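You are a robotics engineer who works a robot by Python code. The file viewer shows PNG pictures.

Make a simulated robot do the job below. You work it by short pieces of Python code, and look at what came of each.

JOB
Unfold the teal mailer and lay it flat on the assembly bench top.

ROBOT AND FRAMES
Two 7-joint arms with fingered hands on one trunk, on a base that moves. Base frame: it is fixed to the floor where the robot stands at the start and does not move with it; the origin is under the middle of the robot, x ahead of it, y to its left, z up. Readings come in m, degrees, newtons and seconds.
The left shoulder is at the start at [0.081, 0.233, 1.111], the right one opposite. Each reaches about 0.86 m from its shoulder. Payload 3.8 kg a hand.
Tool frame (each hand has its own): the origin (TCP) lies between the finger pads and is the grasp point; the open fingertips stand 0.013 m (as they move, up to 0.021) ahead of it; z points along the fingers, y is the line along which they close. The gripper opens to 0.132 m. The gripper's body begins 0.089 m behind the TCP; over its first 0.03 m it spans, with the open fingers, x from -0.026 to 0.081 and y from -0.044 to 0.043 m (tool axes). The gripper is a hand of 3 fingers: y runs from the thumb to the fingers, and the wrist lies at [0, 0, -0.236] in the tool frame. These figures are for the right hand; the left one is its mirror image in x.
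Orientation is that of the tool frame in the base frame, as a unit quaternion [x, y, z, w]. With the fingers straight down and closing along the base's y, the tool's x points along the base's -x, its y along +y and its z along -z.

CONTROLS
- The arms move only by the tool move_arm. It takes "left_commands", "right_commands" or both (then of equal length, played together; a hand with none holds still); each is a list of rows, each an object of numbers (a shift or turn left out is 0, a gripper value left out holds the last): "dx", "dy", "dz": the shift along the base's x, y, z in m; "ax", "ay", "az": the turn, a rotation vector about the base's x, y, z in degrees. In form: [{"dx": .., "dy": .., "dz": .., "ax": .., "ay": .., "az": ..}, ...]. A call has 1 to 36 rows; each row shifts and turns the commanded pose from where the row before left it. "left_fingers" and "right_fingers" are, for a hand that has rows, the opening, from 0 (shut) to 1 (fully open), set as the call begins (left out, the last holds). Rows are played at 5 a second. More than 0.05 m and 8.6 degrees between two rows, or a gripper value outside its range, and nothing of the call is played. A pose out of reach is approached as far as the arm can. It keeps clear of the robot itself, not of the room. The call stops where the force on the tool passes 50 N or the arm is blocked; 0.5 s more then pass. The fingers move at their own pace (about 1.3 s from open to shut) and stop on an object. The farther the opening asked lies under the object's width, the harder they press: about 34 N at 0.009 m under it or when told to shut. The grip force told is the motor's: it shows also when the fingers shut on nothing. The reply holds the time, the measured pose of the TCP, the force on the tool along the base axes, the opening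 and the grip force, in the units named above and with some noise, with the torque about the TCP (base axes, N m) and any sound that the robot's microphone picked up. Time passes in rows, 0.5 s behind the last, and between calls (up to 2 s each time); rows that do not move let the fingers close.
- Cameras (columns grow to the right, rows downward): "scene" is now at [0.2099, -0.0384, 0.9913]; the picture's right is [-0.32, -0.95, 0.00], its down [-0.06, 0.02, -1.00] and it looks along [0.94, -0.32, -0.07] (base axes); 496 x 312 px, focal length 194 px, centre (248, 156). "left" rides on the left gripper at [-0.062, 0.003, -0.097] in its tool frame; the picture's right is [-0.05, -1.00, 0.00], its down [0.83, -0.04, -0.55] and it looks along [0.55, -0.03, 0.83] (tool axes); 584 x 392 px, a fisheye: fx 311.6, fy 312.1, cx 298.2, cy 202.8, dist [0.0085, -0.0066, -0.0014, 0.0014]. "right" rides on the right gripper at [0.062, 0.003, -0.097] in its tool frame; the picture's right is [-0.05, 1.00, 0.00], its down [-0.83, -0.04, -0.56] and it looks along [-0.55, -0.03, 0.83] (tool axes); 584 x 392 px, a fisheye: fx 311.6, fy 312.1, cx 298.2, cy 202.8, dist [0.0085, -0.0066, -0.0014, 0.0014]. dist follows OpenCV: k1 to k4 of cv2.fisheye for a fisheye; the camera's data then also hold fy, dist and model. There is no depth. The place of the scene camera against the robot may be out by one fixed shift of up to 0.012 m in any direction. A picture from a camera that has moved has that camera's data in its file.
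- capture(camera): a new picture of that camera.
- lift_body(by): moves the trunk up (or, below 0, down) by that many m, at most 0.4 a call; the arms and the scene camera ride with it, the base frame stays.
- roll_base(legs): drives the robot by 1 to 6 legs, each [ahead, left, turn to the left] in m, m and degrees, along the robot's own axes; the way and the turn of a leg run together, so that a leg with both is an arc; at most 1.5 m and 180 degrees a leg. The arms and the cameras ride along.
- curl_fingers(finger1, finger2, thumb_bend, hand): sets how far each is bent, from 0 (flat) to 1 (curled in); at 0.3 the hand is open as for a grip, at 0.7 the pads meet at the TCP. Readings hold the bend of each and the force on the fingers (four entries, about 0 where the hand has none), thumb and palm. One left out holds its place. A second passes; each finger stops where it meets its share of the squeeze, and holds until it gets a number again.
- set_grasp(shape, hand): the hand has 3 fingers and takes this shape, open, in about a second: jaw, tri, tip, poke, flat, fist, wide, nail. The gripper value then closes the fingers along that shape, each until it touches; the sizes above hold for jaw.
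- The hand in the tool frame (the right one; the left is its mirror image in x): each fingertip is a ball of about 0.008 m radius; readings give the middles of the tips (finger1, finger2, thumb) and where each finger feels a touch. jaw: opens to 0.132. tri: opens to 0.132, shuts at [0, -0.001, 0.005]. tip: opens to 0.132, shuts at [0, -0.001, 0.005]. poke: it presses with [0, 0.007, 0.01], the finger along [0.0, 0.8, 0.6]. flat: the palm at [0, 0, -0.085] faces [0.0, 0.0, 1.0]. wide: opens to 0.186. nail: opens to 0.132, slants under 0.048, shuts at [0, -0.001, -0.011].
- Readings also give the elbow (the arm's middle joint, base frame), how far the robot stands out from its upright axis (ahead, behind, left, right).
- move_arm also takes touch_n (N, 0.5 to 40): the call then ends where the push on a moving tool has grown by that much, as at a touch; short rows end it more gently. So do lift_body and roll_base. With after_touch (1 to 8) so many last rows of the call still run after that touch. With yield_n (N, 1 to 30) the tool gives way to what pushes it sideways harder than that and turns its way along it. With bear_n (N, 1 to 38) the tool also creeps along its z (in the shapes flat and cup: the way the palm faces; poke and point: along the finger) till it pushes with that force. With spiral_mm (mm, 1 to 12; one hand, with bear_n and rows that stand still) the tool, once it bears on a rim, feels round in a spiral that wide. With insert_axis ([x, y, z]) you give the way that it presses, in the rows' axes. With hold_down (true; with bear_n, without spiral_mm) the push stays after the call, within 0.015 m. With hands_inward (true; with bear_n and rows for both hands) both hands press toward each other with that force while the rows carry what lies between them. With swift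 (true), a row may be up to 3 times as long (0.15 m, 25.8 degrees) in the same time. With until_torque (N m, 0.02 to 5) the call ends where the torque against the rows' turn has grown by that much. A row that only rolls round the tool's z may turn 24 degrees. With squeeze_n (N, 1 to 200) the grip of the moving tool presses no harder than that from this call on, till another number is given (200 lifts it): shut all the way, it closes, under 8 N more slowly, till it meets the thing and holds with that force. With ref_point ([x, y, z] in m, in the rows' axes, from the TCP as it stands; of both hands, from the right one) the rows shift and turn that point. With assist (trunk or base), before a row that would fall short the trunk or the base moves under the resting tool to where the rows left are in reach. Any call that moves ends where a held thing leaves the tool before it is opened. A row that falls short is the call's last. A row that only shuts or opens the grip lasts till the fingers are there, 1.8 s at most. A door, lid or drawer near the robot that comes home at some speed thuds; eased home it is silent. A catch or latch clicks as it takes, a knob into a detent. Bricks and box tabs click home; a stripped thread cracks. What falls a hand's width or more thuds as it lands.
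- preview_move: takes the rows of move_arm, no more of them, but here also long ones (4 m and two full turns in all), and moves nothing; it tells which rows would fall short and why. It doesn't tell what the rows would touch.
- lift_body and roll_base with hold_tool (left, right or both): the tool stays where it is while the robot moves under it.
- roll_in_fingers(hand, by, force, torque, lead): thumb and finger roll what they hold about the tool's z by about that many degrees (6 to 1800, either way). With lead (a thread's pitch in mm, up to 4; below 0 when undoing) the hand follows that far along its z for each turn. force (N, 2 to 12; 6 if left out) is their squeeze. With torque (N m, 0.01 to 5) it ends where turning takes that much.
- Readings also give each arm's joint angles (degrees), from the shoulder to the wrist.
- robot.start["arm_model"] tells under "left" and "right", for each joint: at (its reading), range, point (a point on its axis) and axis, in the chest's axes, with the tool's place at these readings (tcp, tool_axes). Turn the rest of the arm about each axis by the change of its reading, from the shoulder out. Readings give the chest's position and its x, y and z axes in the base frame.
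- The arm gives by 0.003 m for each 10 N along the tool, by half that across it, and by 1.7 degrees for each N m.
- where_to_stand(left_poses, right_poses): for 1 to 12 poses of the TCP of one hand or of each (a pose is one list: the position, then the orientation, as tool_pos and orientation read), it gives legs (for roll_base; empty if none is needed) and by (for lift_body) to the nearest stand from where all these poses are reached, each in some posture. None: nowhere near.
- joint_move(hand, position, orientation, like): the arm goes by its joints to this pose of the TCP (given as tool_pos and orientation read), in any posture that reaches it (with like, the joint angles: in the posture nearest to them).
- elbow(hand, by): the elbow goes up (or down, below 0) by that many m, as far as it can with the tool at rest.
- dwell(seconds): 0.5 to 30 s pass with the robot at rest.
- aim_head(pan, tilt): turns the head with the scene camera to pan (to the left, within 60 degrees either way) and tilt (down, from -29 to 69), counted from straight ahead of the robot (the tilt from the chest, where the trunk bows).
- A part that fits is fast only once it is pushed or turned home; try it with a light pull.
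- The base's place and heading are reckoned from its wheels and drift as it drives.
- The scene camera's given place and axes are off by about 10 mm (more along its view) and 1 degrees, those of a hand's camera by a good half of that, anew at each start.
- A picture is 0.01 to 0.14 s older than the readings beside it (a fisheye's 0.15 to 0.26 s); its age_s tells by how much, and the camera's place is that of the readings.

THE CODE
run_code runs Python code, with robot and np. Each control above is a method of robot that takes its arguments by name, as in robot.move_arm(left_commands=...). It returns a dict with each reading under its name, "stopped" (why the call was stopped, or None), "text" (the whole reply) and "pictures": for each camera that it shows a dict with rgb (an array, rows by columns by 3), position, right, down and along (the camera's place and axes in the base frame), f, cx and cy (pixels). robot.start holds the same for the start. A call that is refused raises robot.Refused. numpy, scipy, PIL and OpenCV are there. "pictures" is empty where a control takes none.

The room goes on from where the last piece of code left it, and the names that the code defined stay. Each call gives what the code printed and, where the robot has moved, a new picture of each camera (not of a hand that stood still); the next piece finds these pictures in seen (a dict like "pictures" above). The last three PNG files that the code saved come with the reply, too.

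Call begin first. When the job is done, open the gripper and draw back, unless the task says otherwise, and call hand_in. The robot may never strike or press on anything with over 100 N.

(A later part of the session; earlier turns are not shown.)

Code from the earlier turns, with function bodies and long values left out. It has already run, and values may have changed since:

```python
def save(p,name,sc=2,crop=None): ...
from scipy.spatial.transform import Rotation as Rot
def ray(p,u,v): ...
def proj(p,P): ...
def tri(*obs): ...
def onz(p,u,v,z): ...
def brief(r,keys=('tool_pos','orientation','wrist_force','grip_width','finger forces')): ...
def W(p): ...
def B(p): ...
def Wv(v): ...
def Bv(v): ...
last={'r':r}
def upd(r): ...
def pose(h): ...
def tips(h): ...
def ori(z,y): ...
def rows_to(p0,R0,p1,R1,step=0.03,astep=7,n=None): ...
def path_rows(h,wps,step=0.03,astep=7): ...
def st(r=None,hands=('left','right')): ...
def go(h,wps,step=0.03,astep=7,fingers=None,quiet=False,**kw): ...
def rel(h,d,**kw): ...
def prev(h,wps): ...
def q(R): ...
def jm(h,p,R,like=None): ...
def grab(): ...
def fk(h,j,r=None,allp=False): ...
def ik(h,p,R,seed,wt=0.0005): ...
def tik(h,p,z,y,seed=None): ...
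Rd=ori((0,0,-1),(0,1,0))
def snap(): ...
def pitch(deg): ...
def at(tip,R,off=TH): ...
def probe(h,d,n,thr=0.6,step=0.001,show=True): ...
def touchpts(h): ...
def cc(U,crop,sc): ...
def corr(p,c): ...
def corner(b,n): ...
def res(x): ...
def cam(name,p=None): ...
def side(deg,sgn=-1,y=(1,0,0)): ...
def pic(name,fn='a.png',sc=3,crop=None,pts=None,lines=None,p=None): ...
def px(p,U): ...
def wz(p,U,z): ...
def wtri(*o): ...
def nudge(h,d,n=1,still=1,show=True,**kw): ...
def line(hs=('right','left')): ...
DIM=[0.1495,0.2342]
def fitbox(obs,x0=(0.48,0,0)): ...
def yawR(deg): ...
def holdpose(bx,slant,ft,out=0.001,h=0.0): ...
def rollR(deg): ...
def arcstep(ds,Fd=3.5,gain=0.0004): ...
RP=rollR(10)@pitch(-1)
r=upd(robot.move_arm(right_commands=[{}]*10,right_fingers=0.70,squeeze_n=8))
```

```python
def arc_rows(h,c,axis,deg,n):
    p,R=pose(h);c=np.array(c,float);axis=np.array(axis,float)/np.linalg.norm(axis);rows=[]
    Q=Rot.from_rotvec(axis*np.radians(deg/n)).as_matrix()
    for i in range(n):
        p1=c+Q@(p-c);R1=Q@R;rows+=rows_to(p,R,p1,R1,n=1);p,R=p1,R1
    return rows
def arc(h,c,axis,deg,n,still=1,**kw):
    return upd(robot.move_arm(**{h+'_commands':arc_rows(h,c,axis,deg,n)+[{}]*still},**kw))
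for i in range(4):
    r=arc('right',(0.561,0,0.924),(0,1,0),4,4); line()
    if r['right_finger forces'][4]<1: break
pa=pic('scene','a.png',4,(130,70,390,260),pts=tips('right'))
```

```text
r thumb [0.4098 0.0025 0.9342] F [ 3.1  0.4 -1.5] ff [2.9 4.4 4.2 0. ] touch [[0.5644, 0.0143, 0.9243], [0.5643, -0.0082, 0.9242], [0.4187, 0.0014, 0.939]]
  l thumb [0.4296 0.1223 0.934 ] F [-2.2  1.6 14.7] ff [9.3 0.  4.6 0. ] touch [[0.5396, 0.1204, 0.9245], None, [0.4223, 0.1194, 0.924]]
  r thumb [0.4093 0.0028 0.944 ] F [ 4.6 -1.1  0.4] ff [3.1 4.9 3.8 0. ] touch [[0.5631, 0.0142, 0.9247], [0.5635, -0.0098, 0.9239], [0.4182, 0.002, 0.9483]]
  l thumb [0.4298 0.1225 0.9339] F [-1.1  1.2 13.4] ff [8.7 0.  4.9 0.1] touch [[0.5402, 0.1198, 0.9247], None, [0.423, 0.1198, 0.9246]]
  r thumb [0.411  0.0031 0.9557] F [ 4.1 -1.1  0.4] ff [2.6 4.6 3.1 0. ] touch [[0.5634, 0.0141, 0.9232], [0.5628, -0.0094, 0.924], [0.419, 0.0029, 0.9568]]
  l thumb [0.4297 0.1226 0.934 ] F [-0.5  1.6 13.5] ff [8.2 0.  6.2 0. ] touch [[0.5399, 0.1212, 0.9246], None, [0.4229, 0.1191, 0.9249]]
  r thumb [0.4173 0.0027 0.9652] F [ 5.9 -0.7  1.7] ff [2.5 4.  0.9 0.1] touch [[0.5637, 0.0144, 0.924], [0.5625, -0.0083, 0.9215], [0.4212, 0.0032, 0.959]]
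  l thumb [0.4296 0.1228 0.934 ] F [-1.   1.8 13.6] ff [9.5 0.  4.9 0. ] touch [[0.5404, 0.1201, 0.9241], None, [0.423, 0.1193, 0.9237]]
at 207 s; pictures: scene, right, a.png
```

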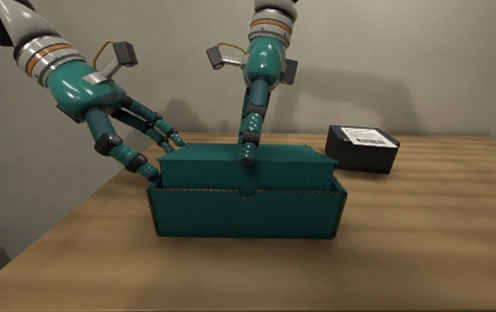

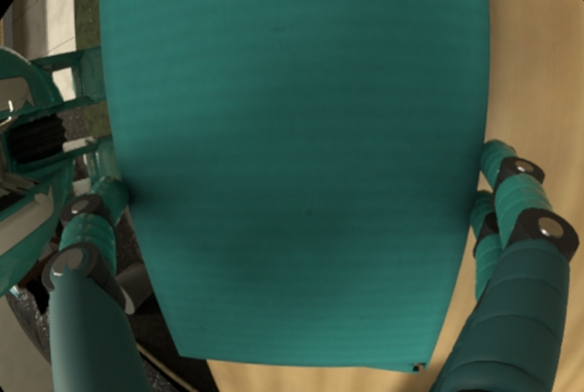

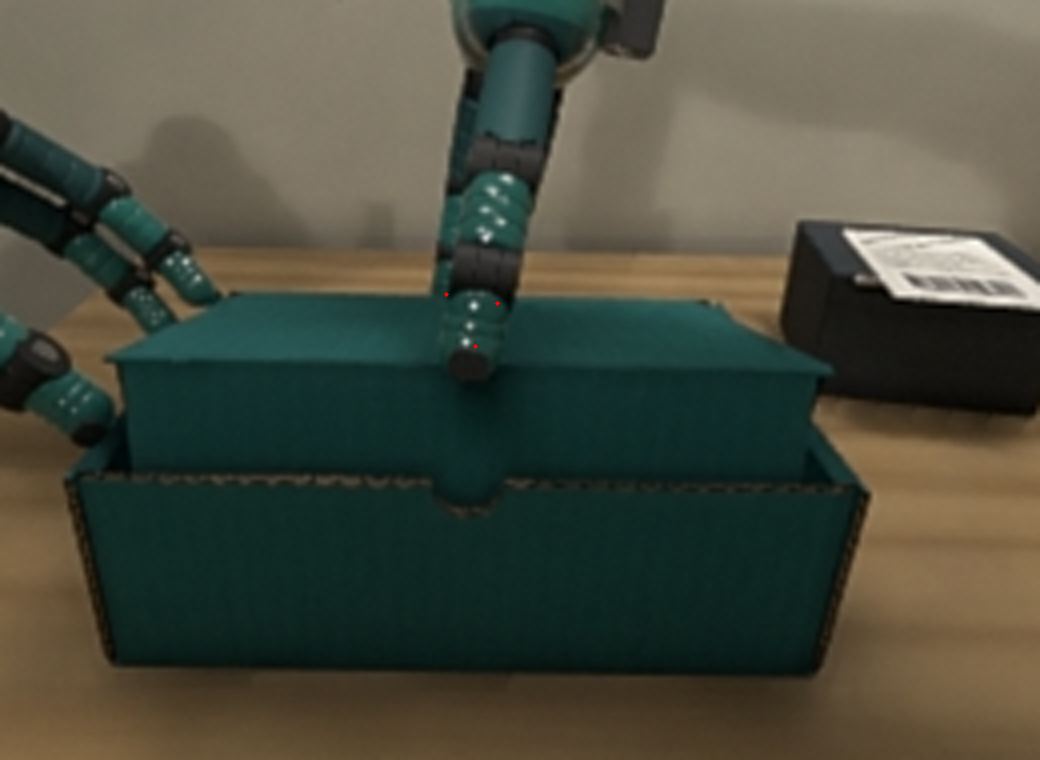

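```python
r=upd(robot.move_arm(right_commands=[{}]*6,right_fingers=0.93)); line()
pa=pic('scene','a.png',4,(130,70,390,260)); pc=pic('left','c.png',2)
def lidgrip(ang,depth=0.009,roll=10,dl=0.0035,da=0.0):
    Q=Rot.from_euler('y',ang,degrees=True).as_matrix()
    return np.array([0.561,dl,0.925])+Q@np.array([-0.072+da,0,-depth]),Q@rollR(roll)
```

```text
r thumb [0.4029 0.0007 0.9812] F [-0.4  0.5  0.2] ff [0.  0.1 0.1 0.1] touch None
  l thumb [0.4293 0.1227 0.934 ] F [-2.6  1.  12.2] ff [8.8 0.  4.8 0.1] touch [[0.5395, 0.1204, 0.9245], None, [0.4236, 0.1187, 0.9248]]
at 209 s; pictures: scene, right, a.png, c.png
```

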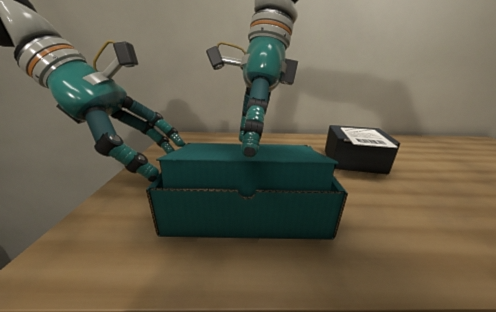

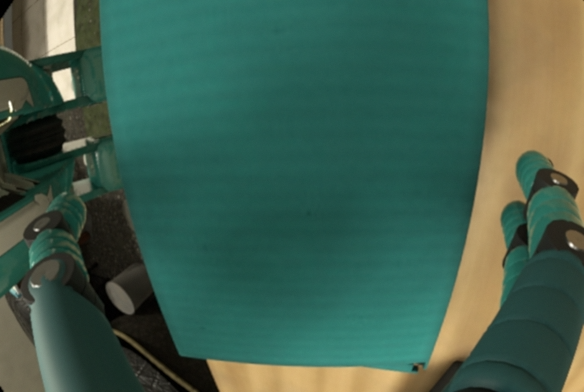

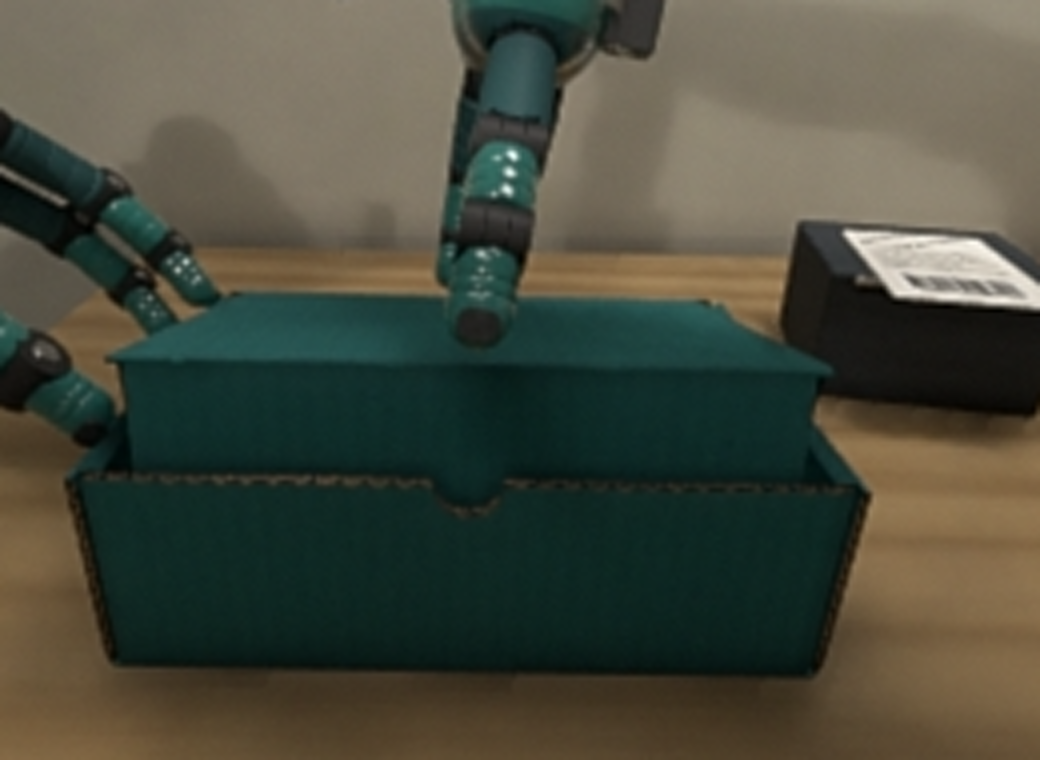

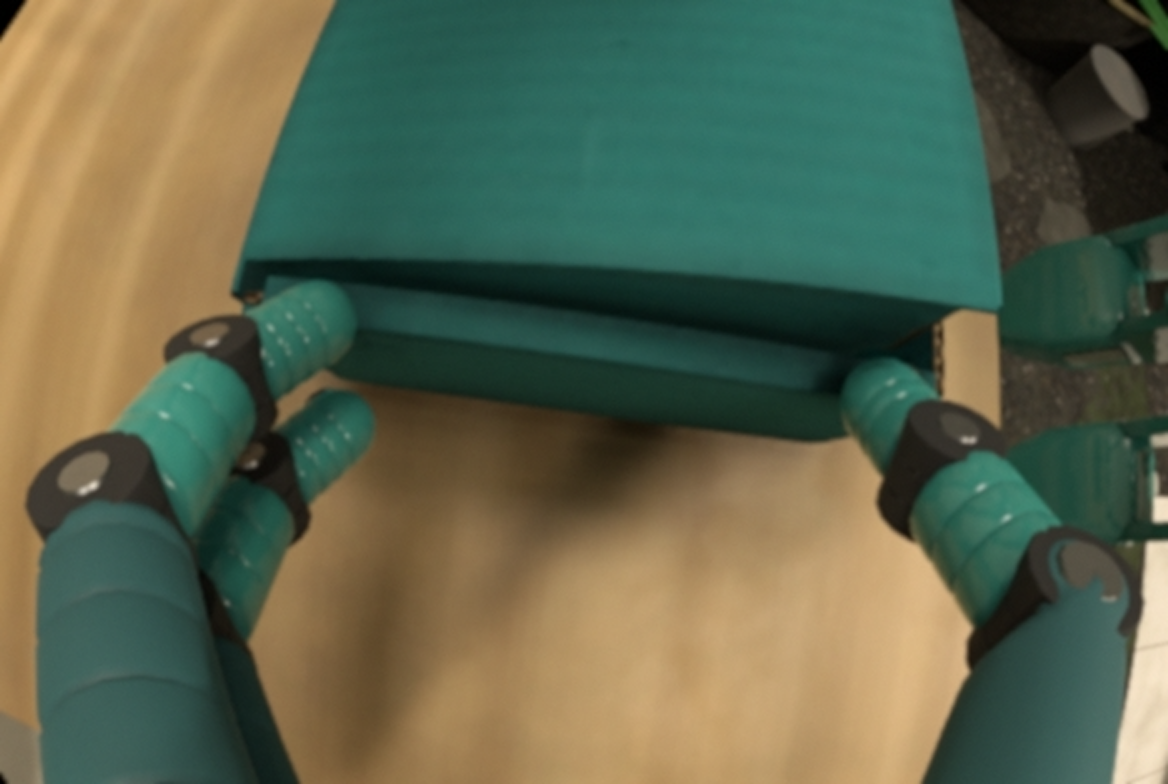

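```python
p,R=lidgrip(12,depth=0.008,da=0.001)
go('right',[(p,R)],step=0.004,astep=2,touch_n=4)
r=upd(robot.move_arm(right_commands=[{}]*10,right_fingers=0.70,squeeze_n=8)); line(('right',))
for i in range(5):
    r=arc('right',(0.563,0,0.924),(0,1,0),4,4); line(('right',))
    if r['right_finger forces'][4]<1 or 'short' in r['text']: break
print(r['right_joint angles'])
pa=pic('scene','a.png',4,(130,70,390,260),pts=tips('right'))
```

```text
stopped: stopped in row 22 (right hand): the force on the tool changed by as much as was asked; the commanded pose now lies on the row's line, as far along as the tool got t 214.2
  right p [0.4909 0.0031 0.943 ] z [-0.6   0.55 -0.58] y [ 0.76  0.18 -0.62] F [0.2 0.1 0.3] w 0.1706 ff [0.1, 0.3, 0.1, 0.1, 0.0, 0.0]
  !! right joints allow a turn about the tool's z of: [150.0, -190.0]
  !! stopped in row 22 (right hand): the force on the tool changed by as much as was asked; the commanded pose now lies on the row's line, as far along as the tool got
  r thumb [ 0.4307 -0.0077  0.9864] F [ 1.6 -0.2  0.5] ff [0.1 0.9 0.  0.1] touch [None, [0.5322, 0.0117, 0.8883], None]
  r thumb [ 0.4275 -0.0098  0.9923] F [ 0.3 -0.1  0.3] ff [0.  0.7 0.  0.1] touch [None, [0.5272, 0.0085, 0.8921], None]
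[90.2, 12.4, -80.1, 11.1, 142.5, -109.1, 22.4]
at 221 s; pictures: scene, right, a.png
```

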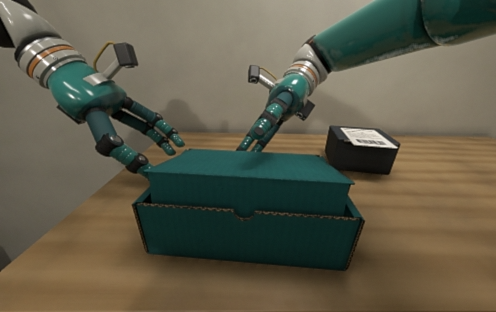

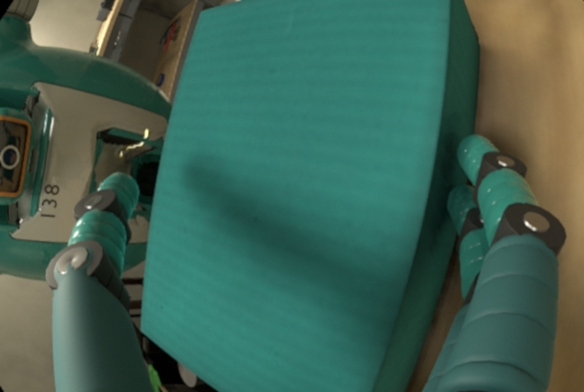

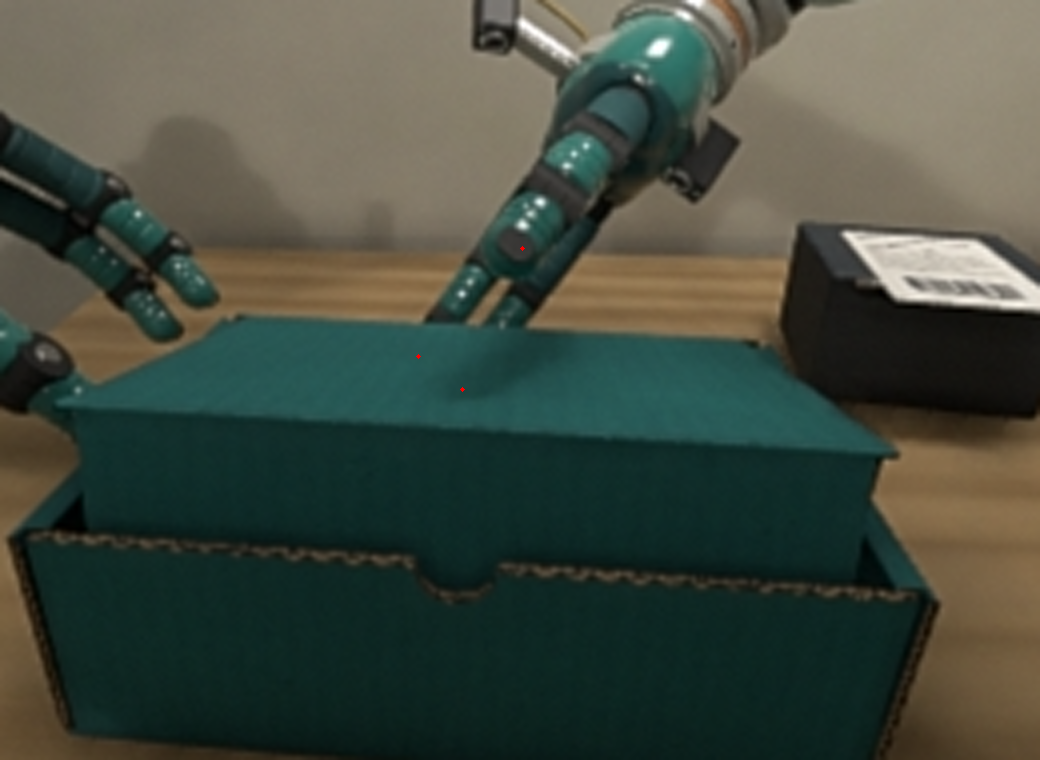

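```python
_go=go
def go(h,wps,maxturn=35,**kw):
    p,R=pose(h)
    for p1,R1 in wps:
        if R1 is not None:
            a=np.degrees(Rot.from_matrix(R1@R.T).magnitude())
            assert a<=maxturn,f'turn of {a:.0f} deg'
            R=R1
    return _go(h,wps,**kw)
def lidgrip(ang,H,yaw=0,depth=0.009,roll=10,da=0.0):
    Q=yawR(yaw)@Rot.from_euler('y',ang,degrees=True).as_matrix()
    return np.array(H)+Q@np.array([-0.072+da,0,-depth]),Q@rollR(roll)@pitch(0)
go('right',[((0.505,-0.005,1.04),rollR(10)@pitch(0))],maxturn=70,step=0.01,astep=5)
go('left',[(pose('left')[0]+[0,0.025,0.008],None),(pose('left')[0]+[0,0.05,0.03],None)],step=0.01)
go('right',[((0.42,-0.01,1.07),Rd)],maxturn=100)
pa=pic('scene','a.png',4,(110,110,390,290))
pb=pic('right','b.png',3,(120,0,470,260))
pc=pic('left','c.png',2)
```

```text
stopped: None t 223.4
  right p [ 0.5064 -0.004   1.0401] z [ 0.    0.17 -0.99] y [1.   0.01 0.  ] F [0.5 0.  0.1] w 0.1294 ff [0.0, 0.1, 0.1, 0.1, 0.0, 0.0]
  !! left_touch: [-, -, [0.005, -0.0595, 0.013]]
  !! right joints allow a turn about the tool's z of: [140.0, -230.0]
stopped: None t 225.3
  left p [0.4842 0.1786 0.9649] z [ 0.01 -0.67 -0.74] y [ 0.99  0.09 -0.06] F [0.8 0.3 0.6] w 0.0904 ff [0.0, 0.0, 0.0, 0.0, 0.0, 0.1]
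  !! left joints allow a turn about the tool's z of: [30.0, -360.0]
stopped: None t 229.0
  right p [ 0.4171 -0.0088  1.0672] z [ 0.  0. -1.] y [0.01 1.   0.  ] F [-0.1  0.4  0.4] w 0.1294 ff [0.0, 0.0, 0.1, 0.1, 0.0, 0.0]
  !! right joints allow a turn about the tool's z of: [220.0, -160.0]
at 229 s; pictures: scene, right, left, a.png, b.png, c.png
```

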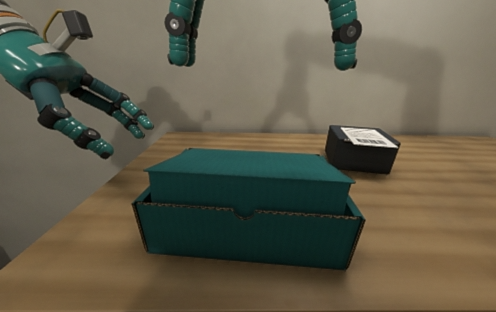

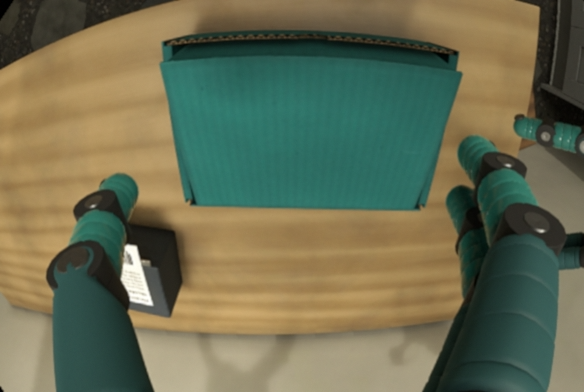

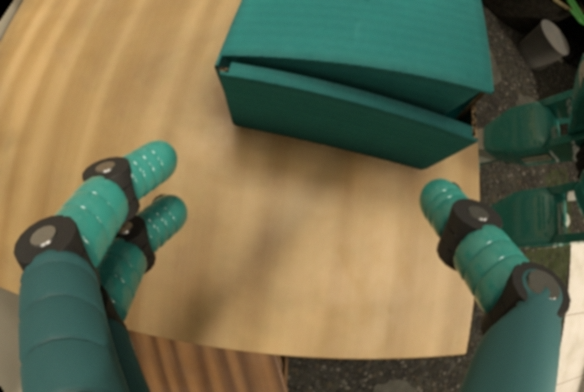

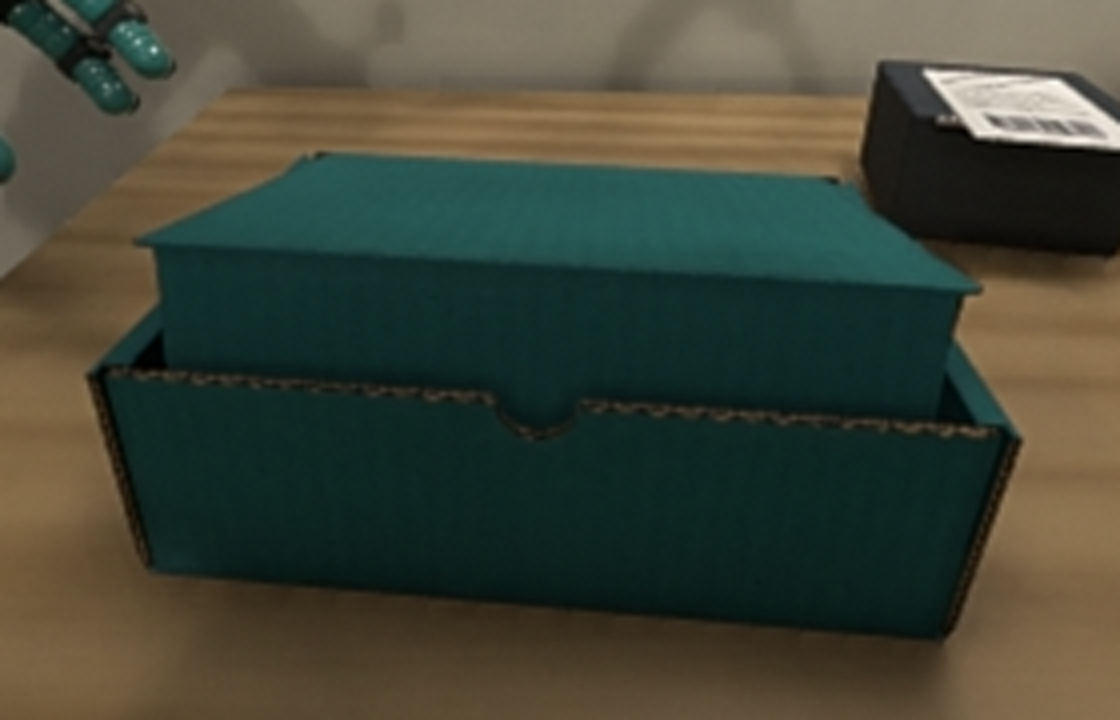

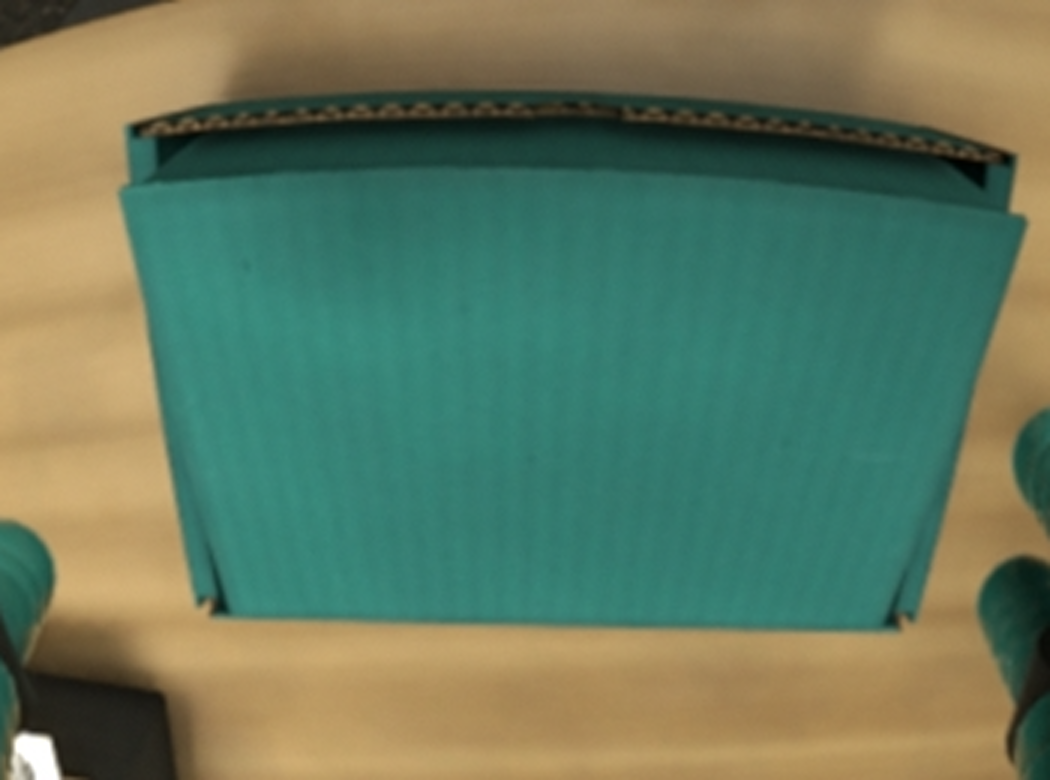

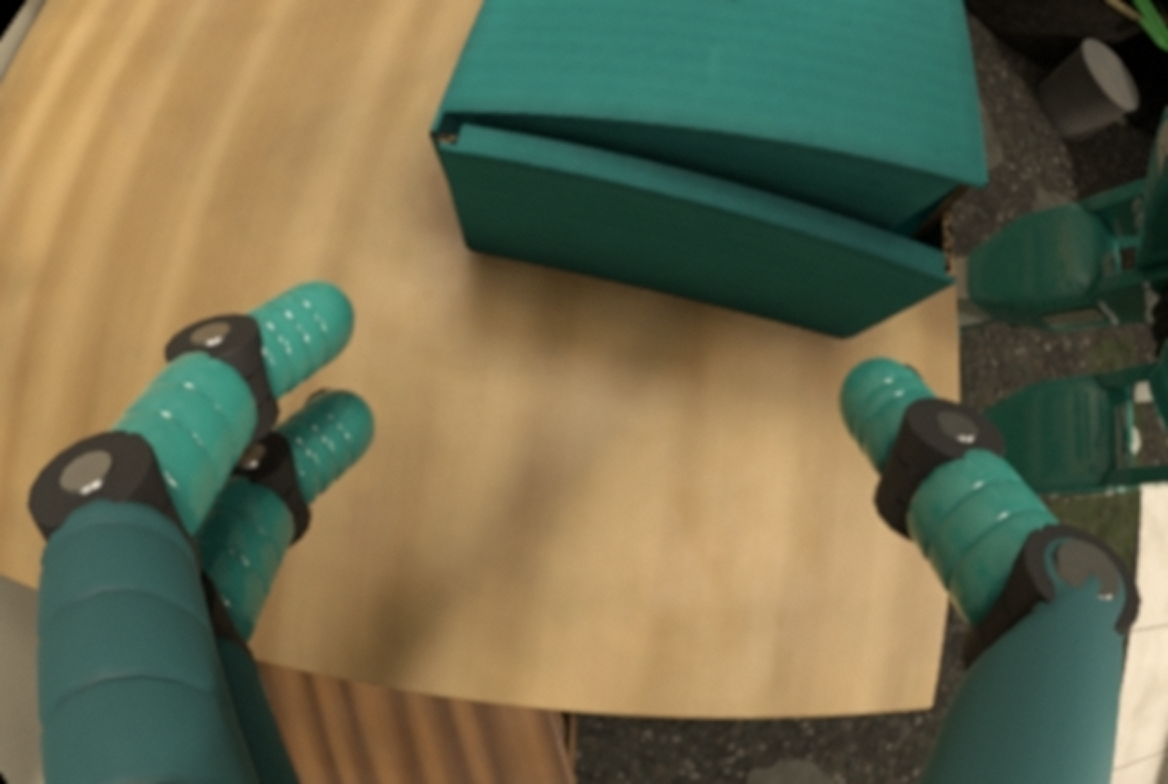

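```python
bx=fitbox([(pa,'FTL',(86,377)),(pa,'FTR',(1022,440)),(pa,'FBL',(148,570)),(pa,'FBR',(945,640)),
 (pb,'FTR',(125,123)),(pb,'BTR',(195,606)),(pb,'FTL',(1017,155)),(pb,'BTL',(916,624)),(pc,'BTL',(436,143)),(pc,'FTL',(953,281)),(pc,'BBL',(468,247)),(pc,'FBL',(845,338))])
for n in ['FTL','FTR','BTL','BTR']: print(n,corner(list(bx)+DIM,n))
print('lid corners',wtri((pa,(136,242)),(pb,(1028,219))),wtri((pa,(983,291)),(pb,(120,188))))
ft=np.array(last['r']['left_fingertips'])
p,R=holdpose(bx,42,ft,out=-0.001,h=0.006)
go('left',[(p+[0,0.025,0.01],R),(p,R)],step=0.008,astep=3)
r=probe('left',(0,0,-1),10,thr=0.8); print(touchpts('left'))
pc=pic('left','c.png',2,pts=tips('left'))
```

```text
box [0.4485 0.0007] yaw -5.2 res [ 1.9 -1.7 -0.9 -0.1  0.5 -0.7  0.9  0.9  2.   2.2  0.4  0.7 -0.7  4.4
 -1.8  0.9  3.5 -0.8  2.2  1.3  1.1  0.1  0.7  2. ]
FTL [0.3848 0.1242 0.925 ]
FTR [ 0.3634 -0.1091  0.925 ]
BTL [0.5337 0.1105 0.925 ]
BTR [ 0.5123 -0.1227  0.925 ]
lid corners (array([0.3932, 0.1104, 0.9593]), [0.0004, 0.0004]) (array([ 0.3758, -0.0989,  0.9589]), [0.0004, 0.0004])
stopped: None t 231.4
  left p [0.4578 0.1247 0.938 ] z [-0.05 -0.67 -0.74] y [ 1.    0.   -0.07] F [-0.1  0.1 -0.1] w 0.0904 ff [0.0, 0.1, 0.0, 0.0, 0.1, 0.0]
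  !! left joints allow a turn about the tool's z of: [30.0, -360.0]
probe 2 tips [[0.5107, 0.1118, 0.9376], [0.5108, 0.1295, 0.9209], [0.4045, 0.1213, 0.9375]]
stopped: None t 232.8
  left p [0.4581 0.1235 0.9368] z [-0.05 -0.67 -0.74] y [ 1.    0.01 -0.07] F [-0.  -0.4  1.5] w 0.0902 ff [1.7, 0.0, 0.1, 0.0, 0.0, 0.0]
  !! left_touch: [[-0.0074, 0.0562, 0.0138], -, -]
  !! left joints allow a turn about the tool's z of: [30.0, -360.0]
[[0.5139, 0.1091, 0.9277], None, None]
at 233 s; pictures: scene, left, c.png
```

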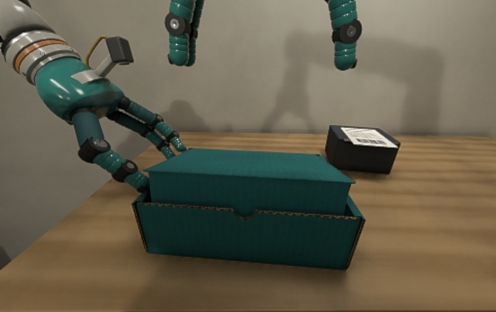

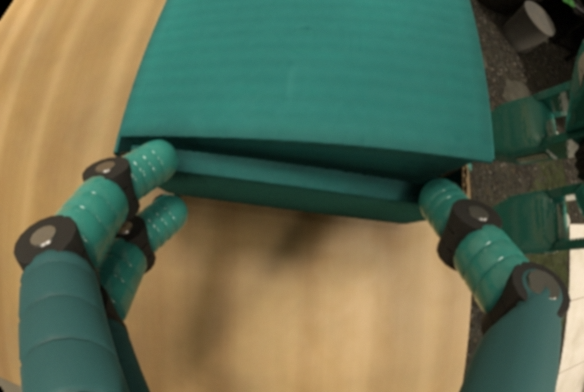

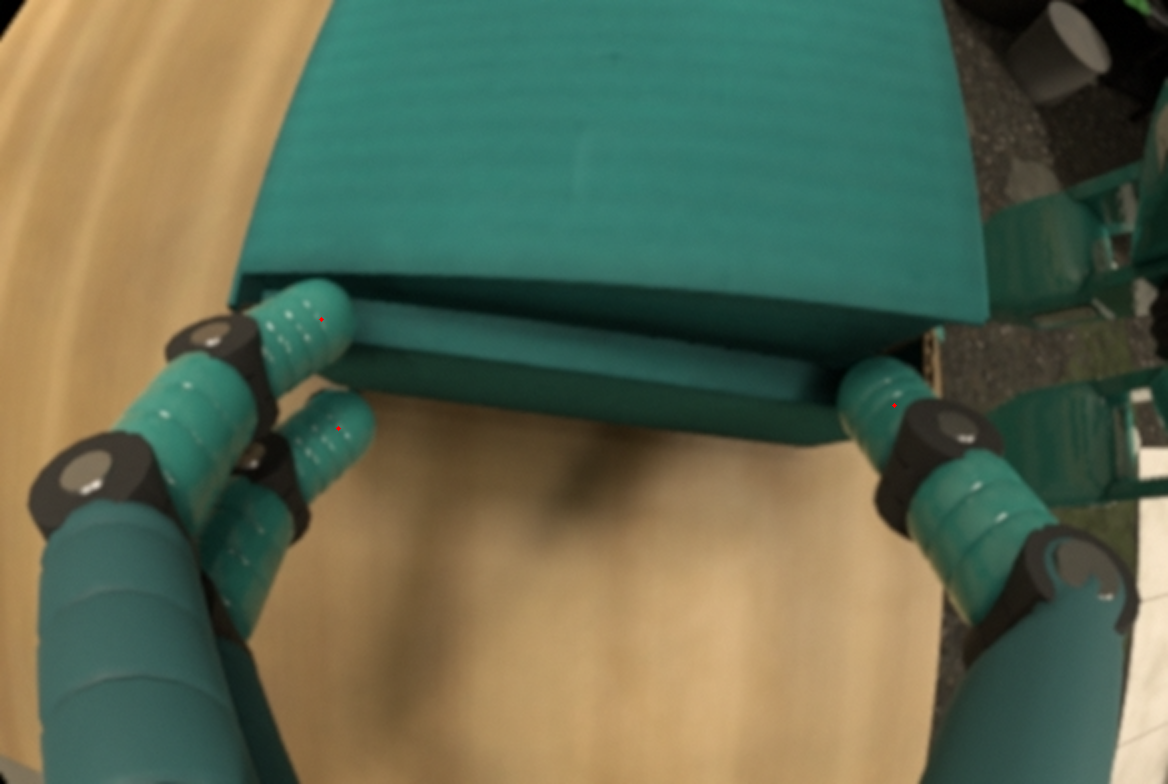

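```python
def press(h,F,maxn=8,step=0.0015):
    for i in range(maxn):
        ff=last['r'][h+'_finger forces']
        if sum(ff)>F: break
        nudge(h,(0,0,-step),still=2,show=False)
    line((h,))
press('left',12)
r=upd(robot.move_arm(right_commands=[{}]*4,right_fingers=0.95))
Hh=np.array([0.527,-0.006,0.925])
p,R=lidgrip(12,Hh,yaw=-5,depth=0.008,da=0.0)
print(p,R)
go('right',[(p+[0,-0.02,0.09],yawR(-5)@rollR(10)@pitch(0))],maxturn=100)
go('right',[(p-R[:,2]*0.03,R)],step=0.015)
go('right',[(p,R)],step=0.005,touch_n=4); print(tips('right'))
pa=pic('scene','a.png',4,(110,90,390,290),pts=tips('right'))
```

```text
l thumb [0.4062 0.1218 0.9361] F [ 0.3  1.3 12.7] ff [6.6 0.  5.3 0.1] touch [[0.5142, 0.1094, 0.9268], None, [0.3994, 0.1182, 0.9258]]
[0.4552 0.0003 0.9321] [[ 0.1218  0.9744 -0.1888]
 [ 0.9779 -0.0853  0.1908]
 [ 0.1699 -0.2079 -0.9633]]
stopped: None t 241.7
  right p [ 0.4562 -0.0196  1.0253] z [ 0.01  0.17 -0.98] y [ 1.   -0.08 -0.  ] F [-1.  -0.2  0.2] w 0.1746 ff [0.1, 0.0, 0.0, 0.1, 0.1, 0.1]
  !! left_touch: [[-0.0073, 0.0557, 0.0142], -, [0.0047, -0.0595, 0.0128]]
  !! right joints allow a turn about the tool's z of: [130.0, -250.0]
stopped: None t 243.2
  right p [ 0.4599 -0.0052  0.9596] z [-0.19  0.19 -0.96] y [ 0.97 -0.09 -0.21] F [-0.1 -0.1  1.1] w 0.1746 ff [0.0, 0.1, 0.0, 0.0, 0.0, 0.0]
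  !! left_touch: [[-0.0068, 0.0563, 0.0139], -, [0.0051, -0.0598, 0.0123]]
  !! right joints allow a turn about the tool's z of: [130.0, -240.0]
stopped: None t 244.9
  right p [0.4554 0.0003 0.932 ] z [-0.18  0.19 -0.96] y [ 0.98 -0.09 -0.2 ] F [ 0.8 -0.8  0.4] w 0.1746 ff [0.0, 0.0, 0.0, 0.1, 0.0, 0.0]
  !! left_touch: [[-0.0081, 0.0558, 0.014], -, [0.0052, -0.0605, 0.0127]]
  !! right joints allow a turn about the tool's z of: [130.0, -240.0]
[[ 0.5518  0.0012  0.9234]
 [ 0.5508 -0.0212  0.9184]
 [ 0.3616  0.0062  0.963 ]]
at 245 s; pictures: scene, right, a.png
```

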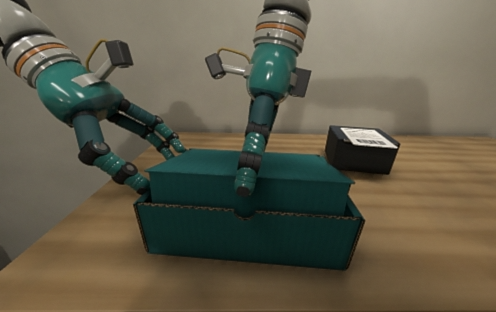

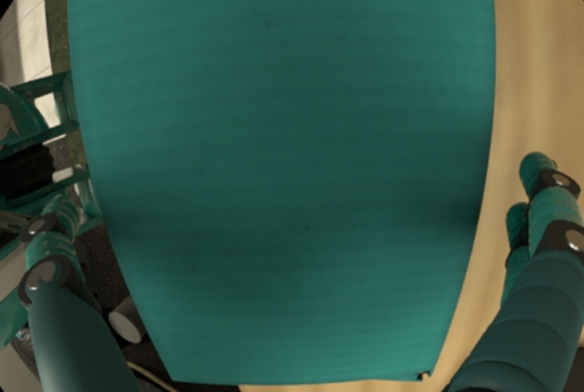

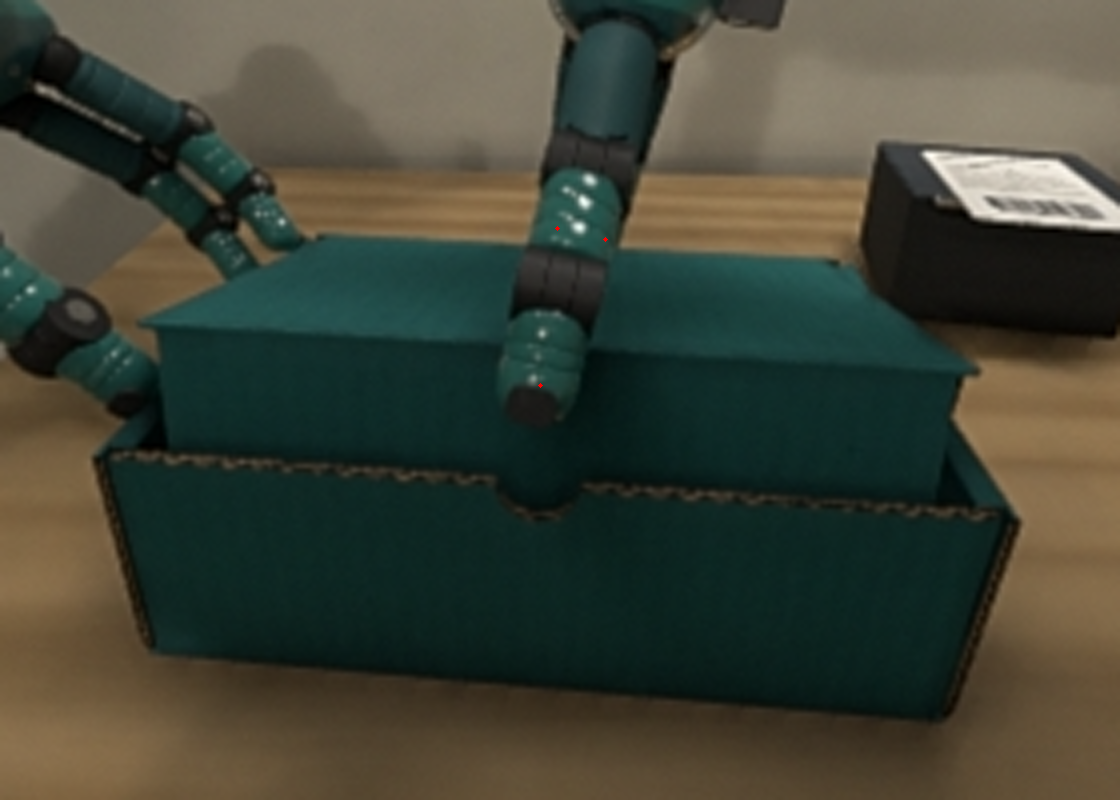

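```python
r=upd(robot.move_arm(right_commands=[{}]*10,right_fingers=0.70,squeeze_n=8)); line(('right',))
ax=yawR(-5)@np.array([0,1,0])
for i in range(6):
    r=arc('right',(0.529,-0.006,0.925),ax,4,4); line(('right',))
    if r['right_finger forces'][4]<1 or 'short' in r['text']: break
print(r['right_joint angles']); line(('left',))
pa=pic('scene','a.png',4,(110,60,390,290),pts=tips('right'))
```

```text
r thumb [0.3758 0.0072 0.9492] F [-1.  -0.8  2.9] ff [2.7 3.4 7.6 0.1] touch [[0.5295, 0.004, 0.9234], [0.5276, -0.0203, 0.9241], [0.3848, 0.0053, 0.9555]]
  r thumb [0.3788 0.0059 0.9586] F [ 1.7 -2.2 -0.5] ff [3.7 4.7 6.8 0. ] touch [[0.531, 0.0028, 0.9226], [0.5291, -0.0199, 0.9215], [0.3886, 0.0036, 0.9649]]
  r thumb [0.3823 0.0068 0.9697] F [-0.1 -1.6 -1.9] ff [3.5 4.3 7.5 0. ] touch [[0.5306, 0.0043, 0.9198], [0.5293, -0.0191, 0.9189], [0.393, 0.0045, 0.9746]]
  r thumb [0.3852 0.0061 0.98  ] F [ 0.8 -1.  -0.4] ff [3.6 4.2 7.  0. ] touch [[0.5301, 0.0045, 0.9176], [0.5276, -0.0177, 0.9125], [0.3963, 0.0034, 0.9841]]
  r thumb [0.3894 0.0054 0.9916] F [-0.3 -2.3  0.6] ff [3.5 4.1 7.7 0. ] touch [[0.5302, 0.0049, 0.9159], [0.5294, -0.0182, 0.9122], [0.399, 0.0042, 0.9915]]
  r thumb [0.3943 0.0049 1.0012] F [ 0.6 -0.9  3.5] ff [3.8 4.7 8.4 0.1] touch [[0.53, 0.0041, 0.9169], [0.5275, -0.0181, 0.9127], [0.4046, 0.0034, 1.001]]
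  r thumb [0.3995 0.0052 1.0102] F [ 0.7 -0.7 -0.3] ff [3.7 4.8 7.  0. ] touch [[0.5296, 0.0055, 0.9157], [0.5278, -0.0168, 0.9118], [0.4079, 0.0043, 1.0092]]
[97.6, 22.6, -84.7, 43.6, 131.1, -99.6, 49.0]
  l thumb [0.4053 0.123  0.935 ] F [1.3 1.9 8.1] ff [3.3 0.1 6.2 0. ] touch [[0.514, 0.1117, 0.9249], None, [0.3982, 0.1219, 0.9255]]
at 256 s; pictures: scene, right, a.png
```

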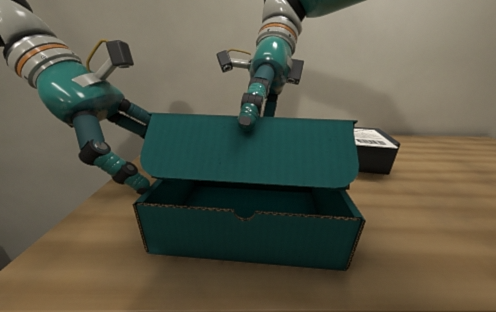

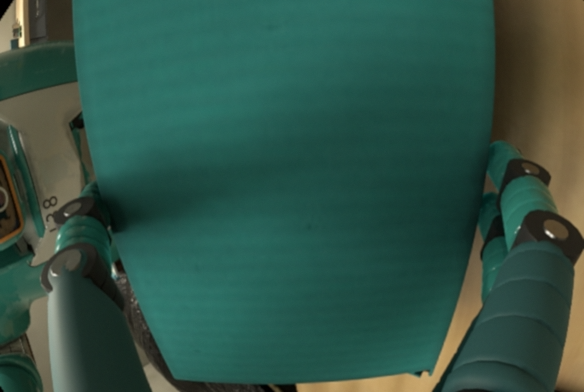

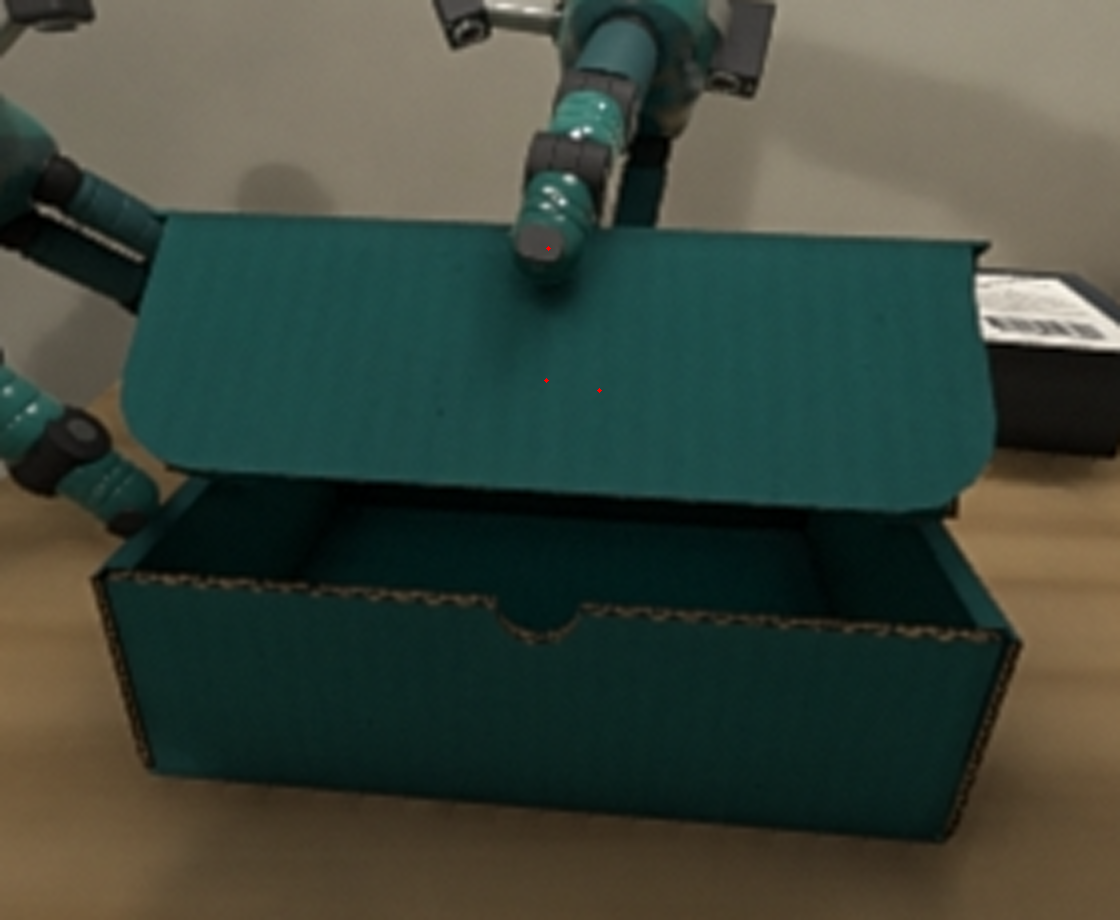

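```python
r=upd(robot.move_arm(right_commands=[{}]*6,right_fingers=0.95)); line()
p,R=pose('right')
go('right',[(p-R[:,2]*0.025+[-0.005,-0.005,0.01],None)],step=0.01)
go('right',[((0.47,-0.04,1.09),rollR(10)@pitch(0))],maxturn=45,step=0.015)
go('right',[((0.42,-0.22,1.08),rollR(30)@pitch(0))],maxturn=45)
pa=pic('scene','a.png',4,(110,60,390,290))
pb=pic('right','b.png',2)
pc=pic('left','c.png',2)
```

```text
r thumb [0.3939 0.0032 1.0289] F [-0.1 -0.3 -0.1] ff [0.1 0.  0.  0. ] touch None
  l thumb [0.405  0.1231 0.935 ] F [1.2 1.7 8.9] ff [5.6 0.  4.5 0. ] touch [[0.5154, 0.1123, 0.925], None, [0.3985, 0.1207, 0.925]]
stopped: None t 259.1
  right p [ 0.4756 -0.0125  0.9906] z [-0.56  0.22 -0.8 ] y [ 0.8  -0.07 -0.59] F [-0.3 -0.1  0.1] w 0.1772 ff [0.1, 0.1, 0.0, 0.0, 0.0, 0.0]
  !! left_touch: [[-0.0069, 0.0556, 0.0139], -, [0.0044, -0.0592, 0.0126]]
  !! right joints allow a turn about the tool's z of: [130.0, -220.0]
stopped: None t 260.9
  right p [ 0.4685 -0.0388  1.0905] z [-0.    0.18 -0.98] y [ 1.  0. -0.] F [ 0.4 -0.2  0.6] w 0.1772 ff [0.1, 0.1, 0.0, 0.1, 0.1, 0.0]
  !! left_touch: [[-0.0072, 0.0555, 0.0144], -, [0.0051, -0.0595, 0.0132]]
  !! right joints allow a turn about the tool's z of: [140.0, -240.0]
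stopped: None t 262.8
  right p [ 0.4193 -0.2205  1.0809] z [ 0.01  0.5  -0.87] y [ 1.   -0.    0.01] F [ 0.2 -0.1  0.3] w 0.1772 ff [0.1, 0.0, 0.1, 0.0, 0.0, 0.1]
  !! left_touch: [[-0.0072, 0.056, 0.0146], -, [0.0051, -0.0595, 0.012]]
  !! right joints allow a turn about the tool's z of: [140.0, -220.0]
at 263 s; pictures: scene, right, a.png, b.png, c.png
```

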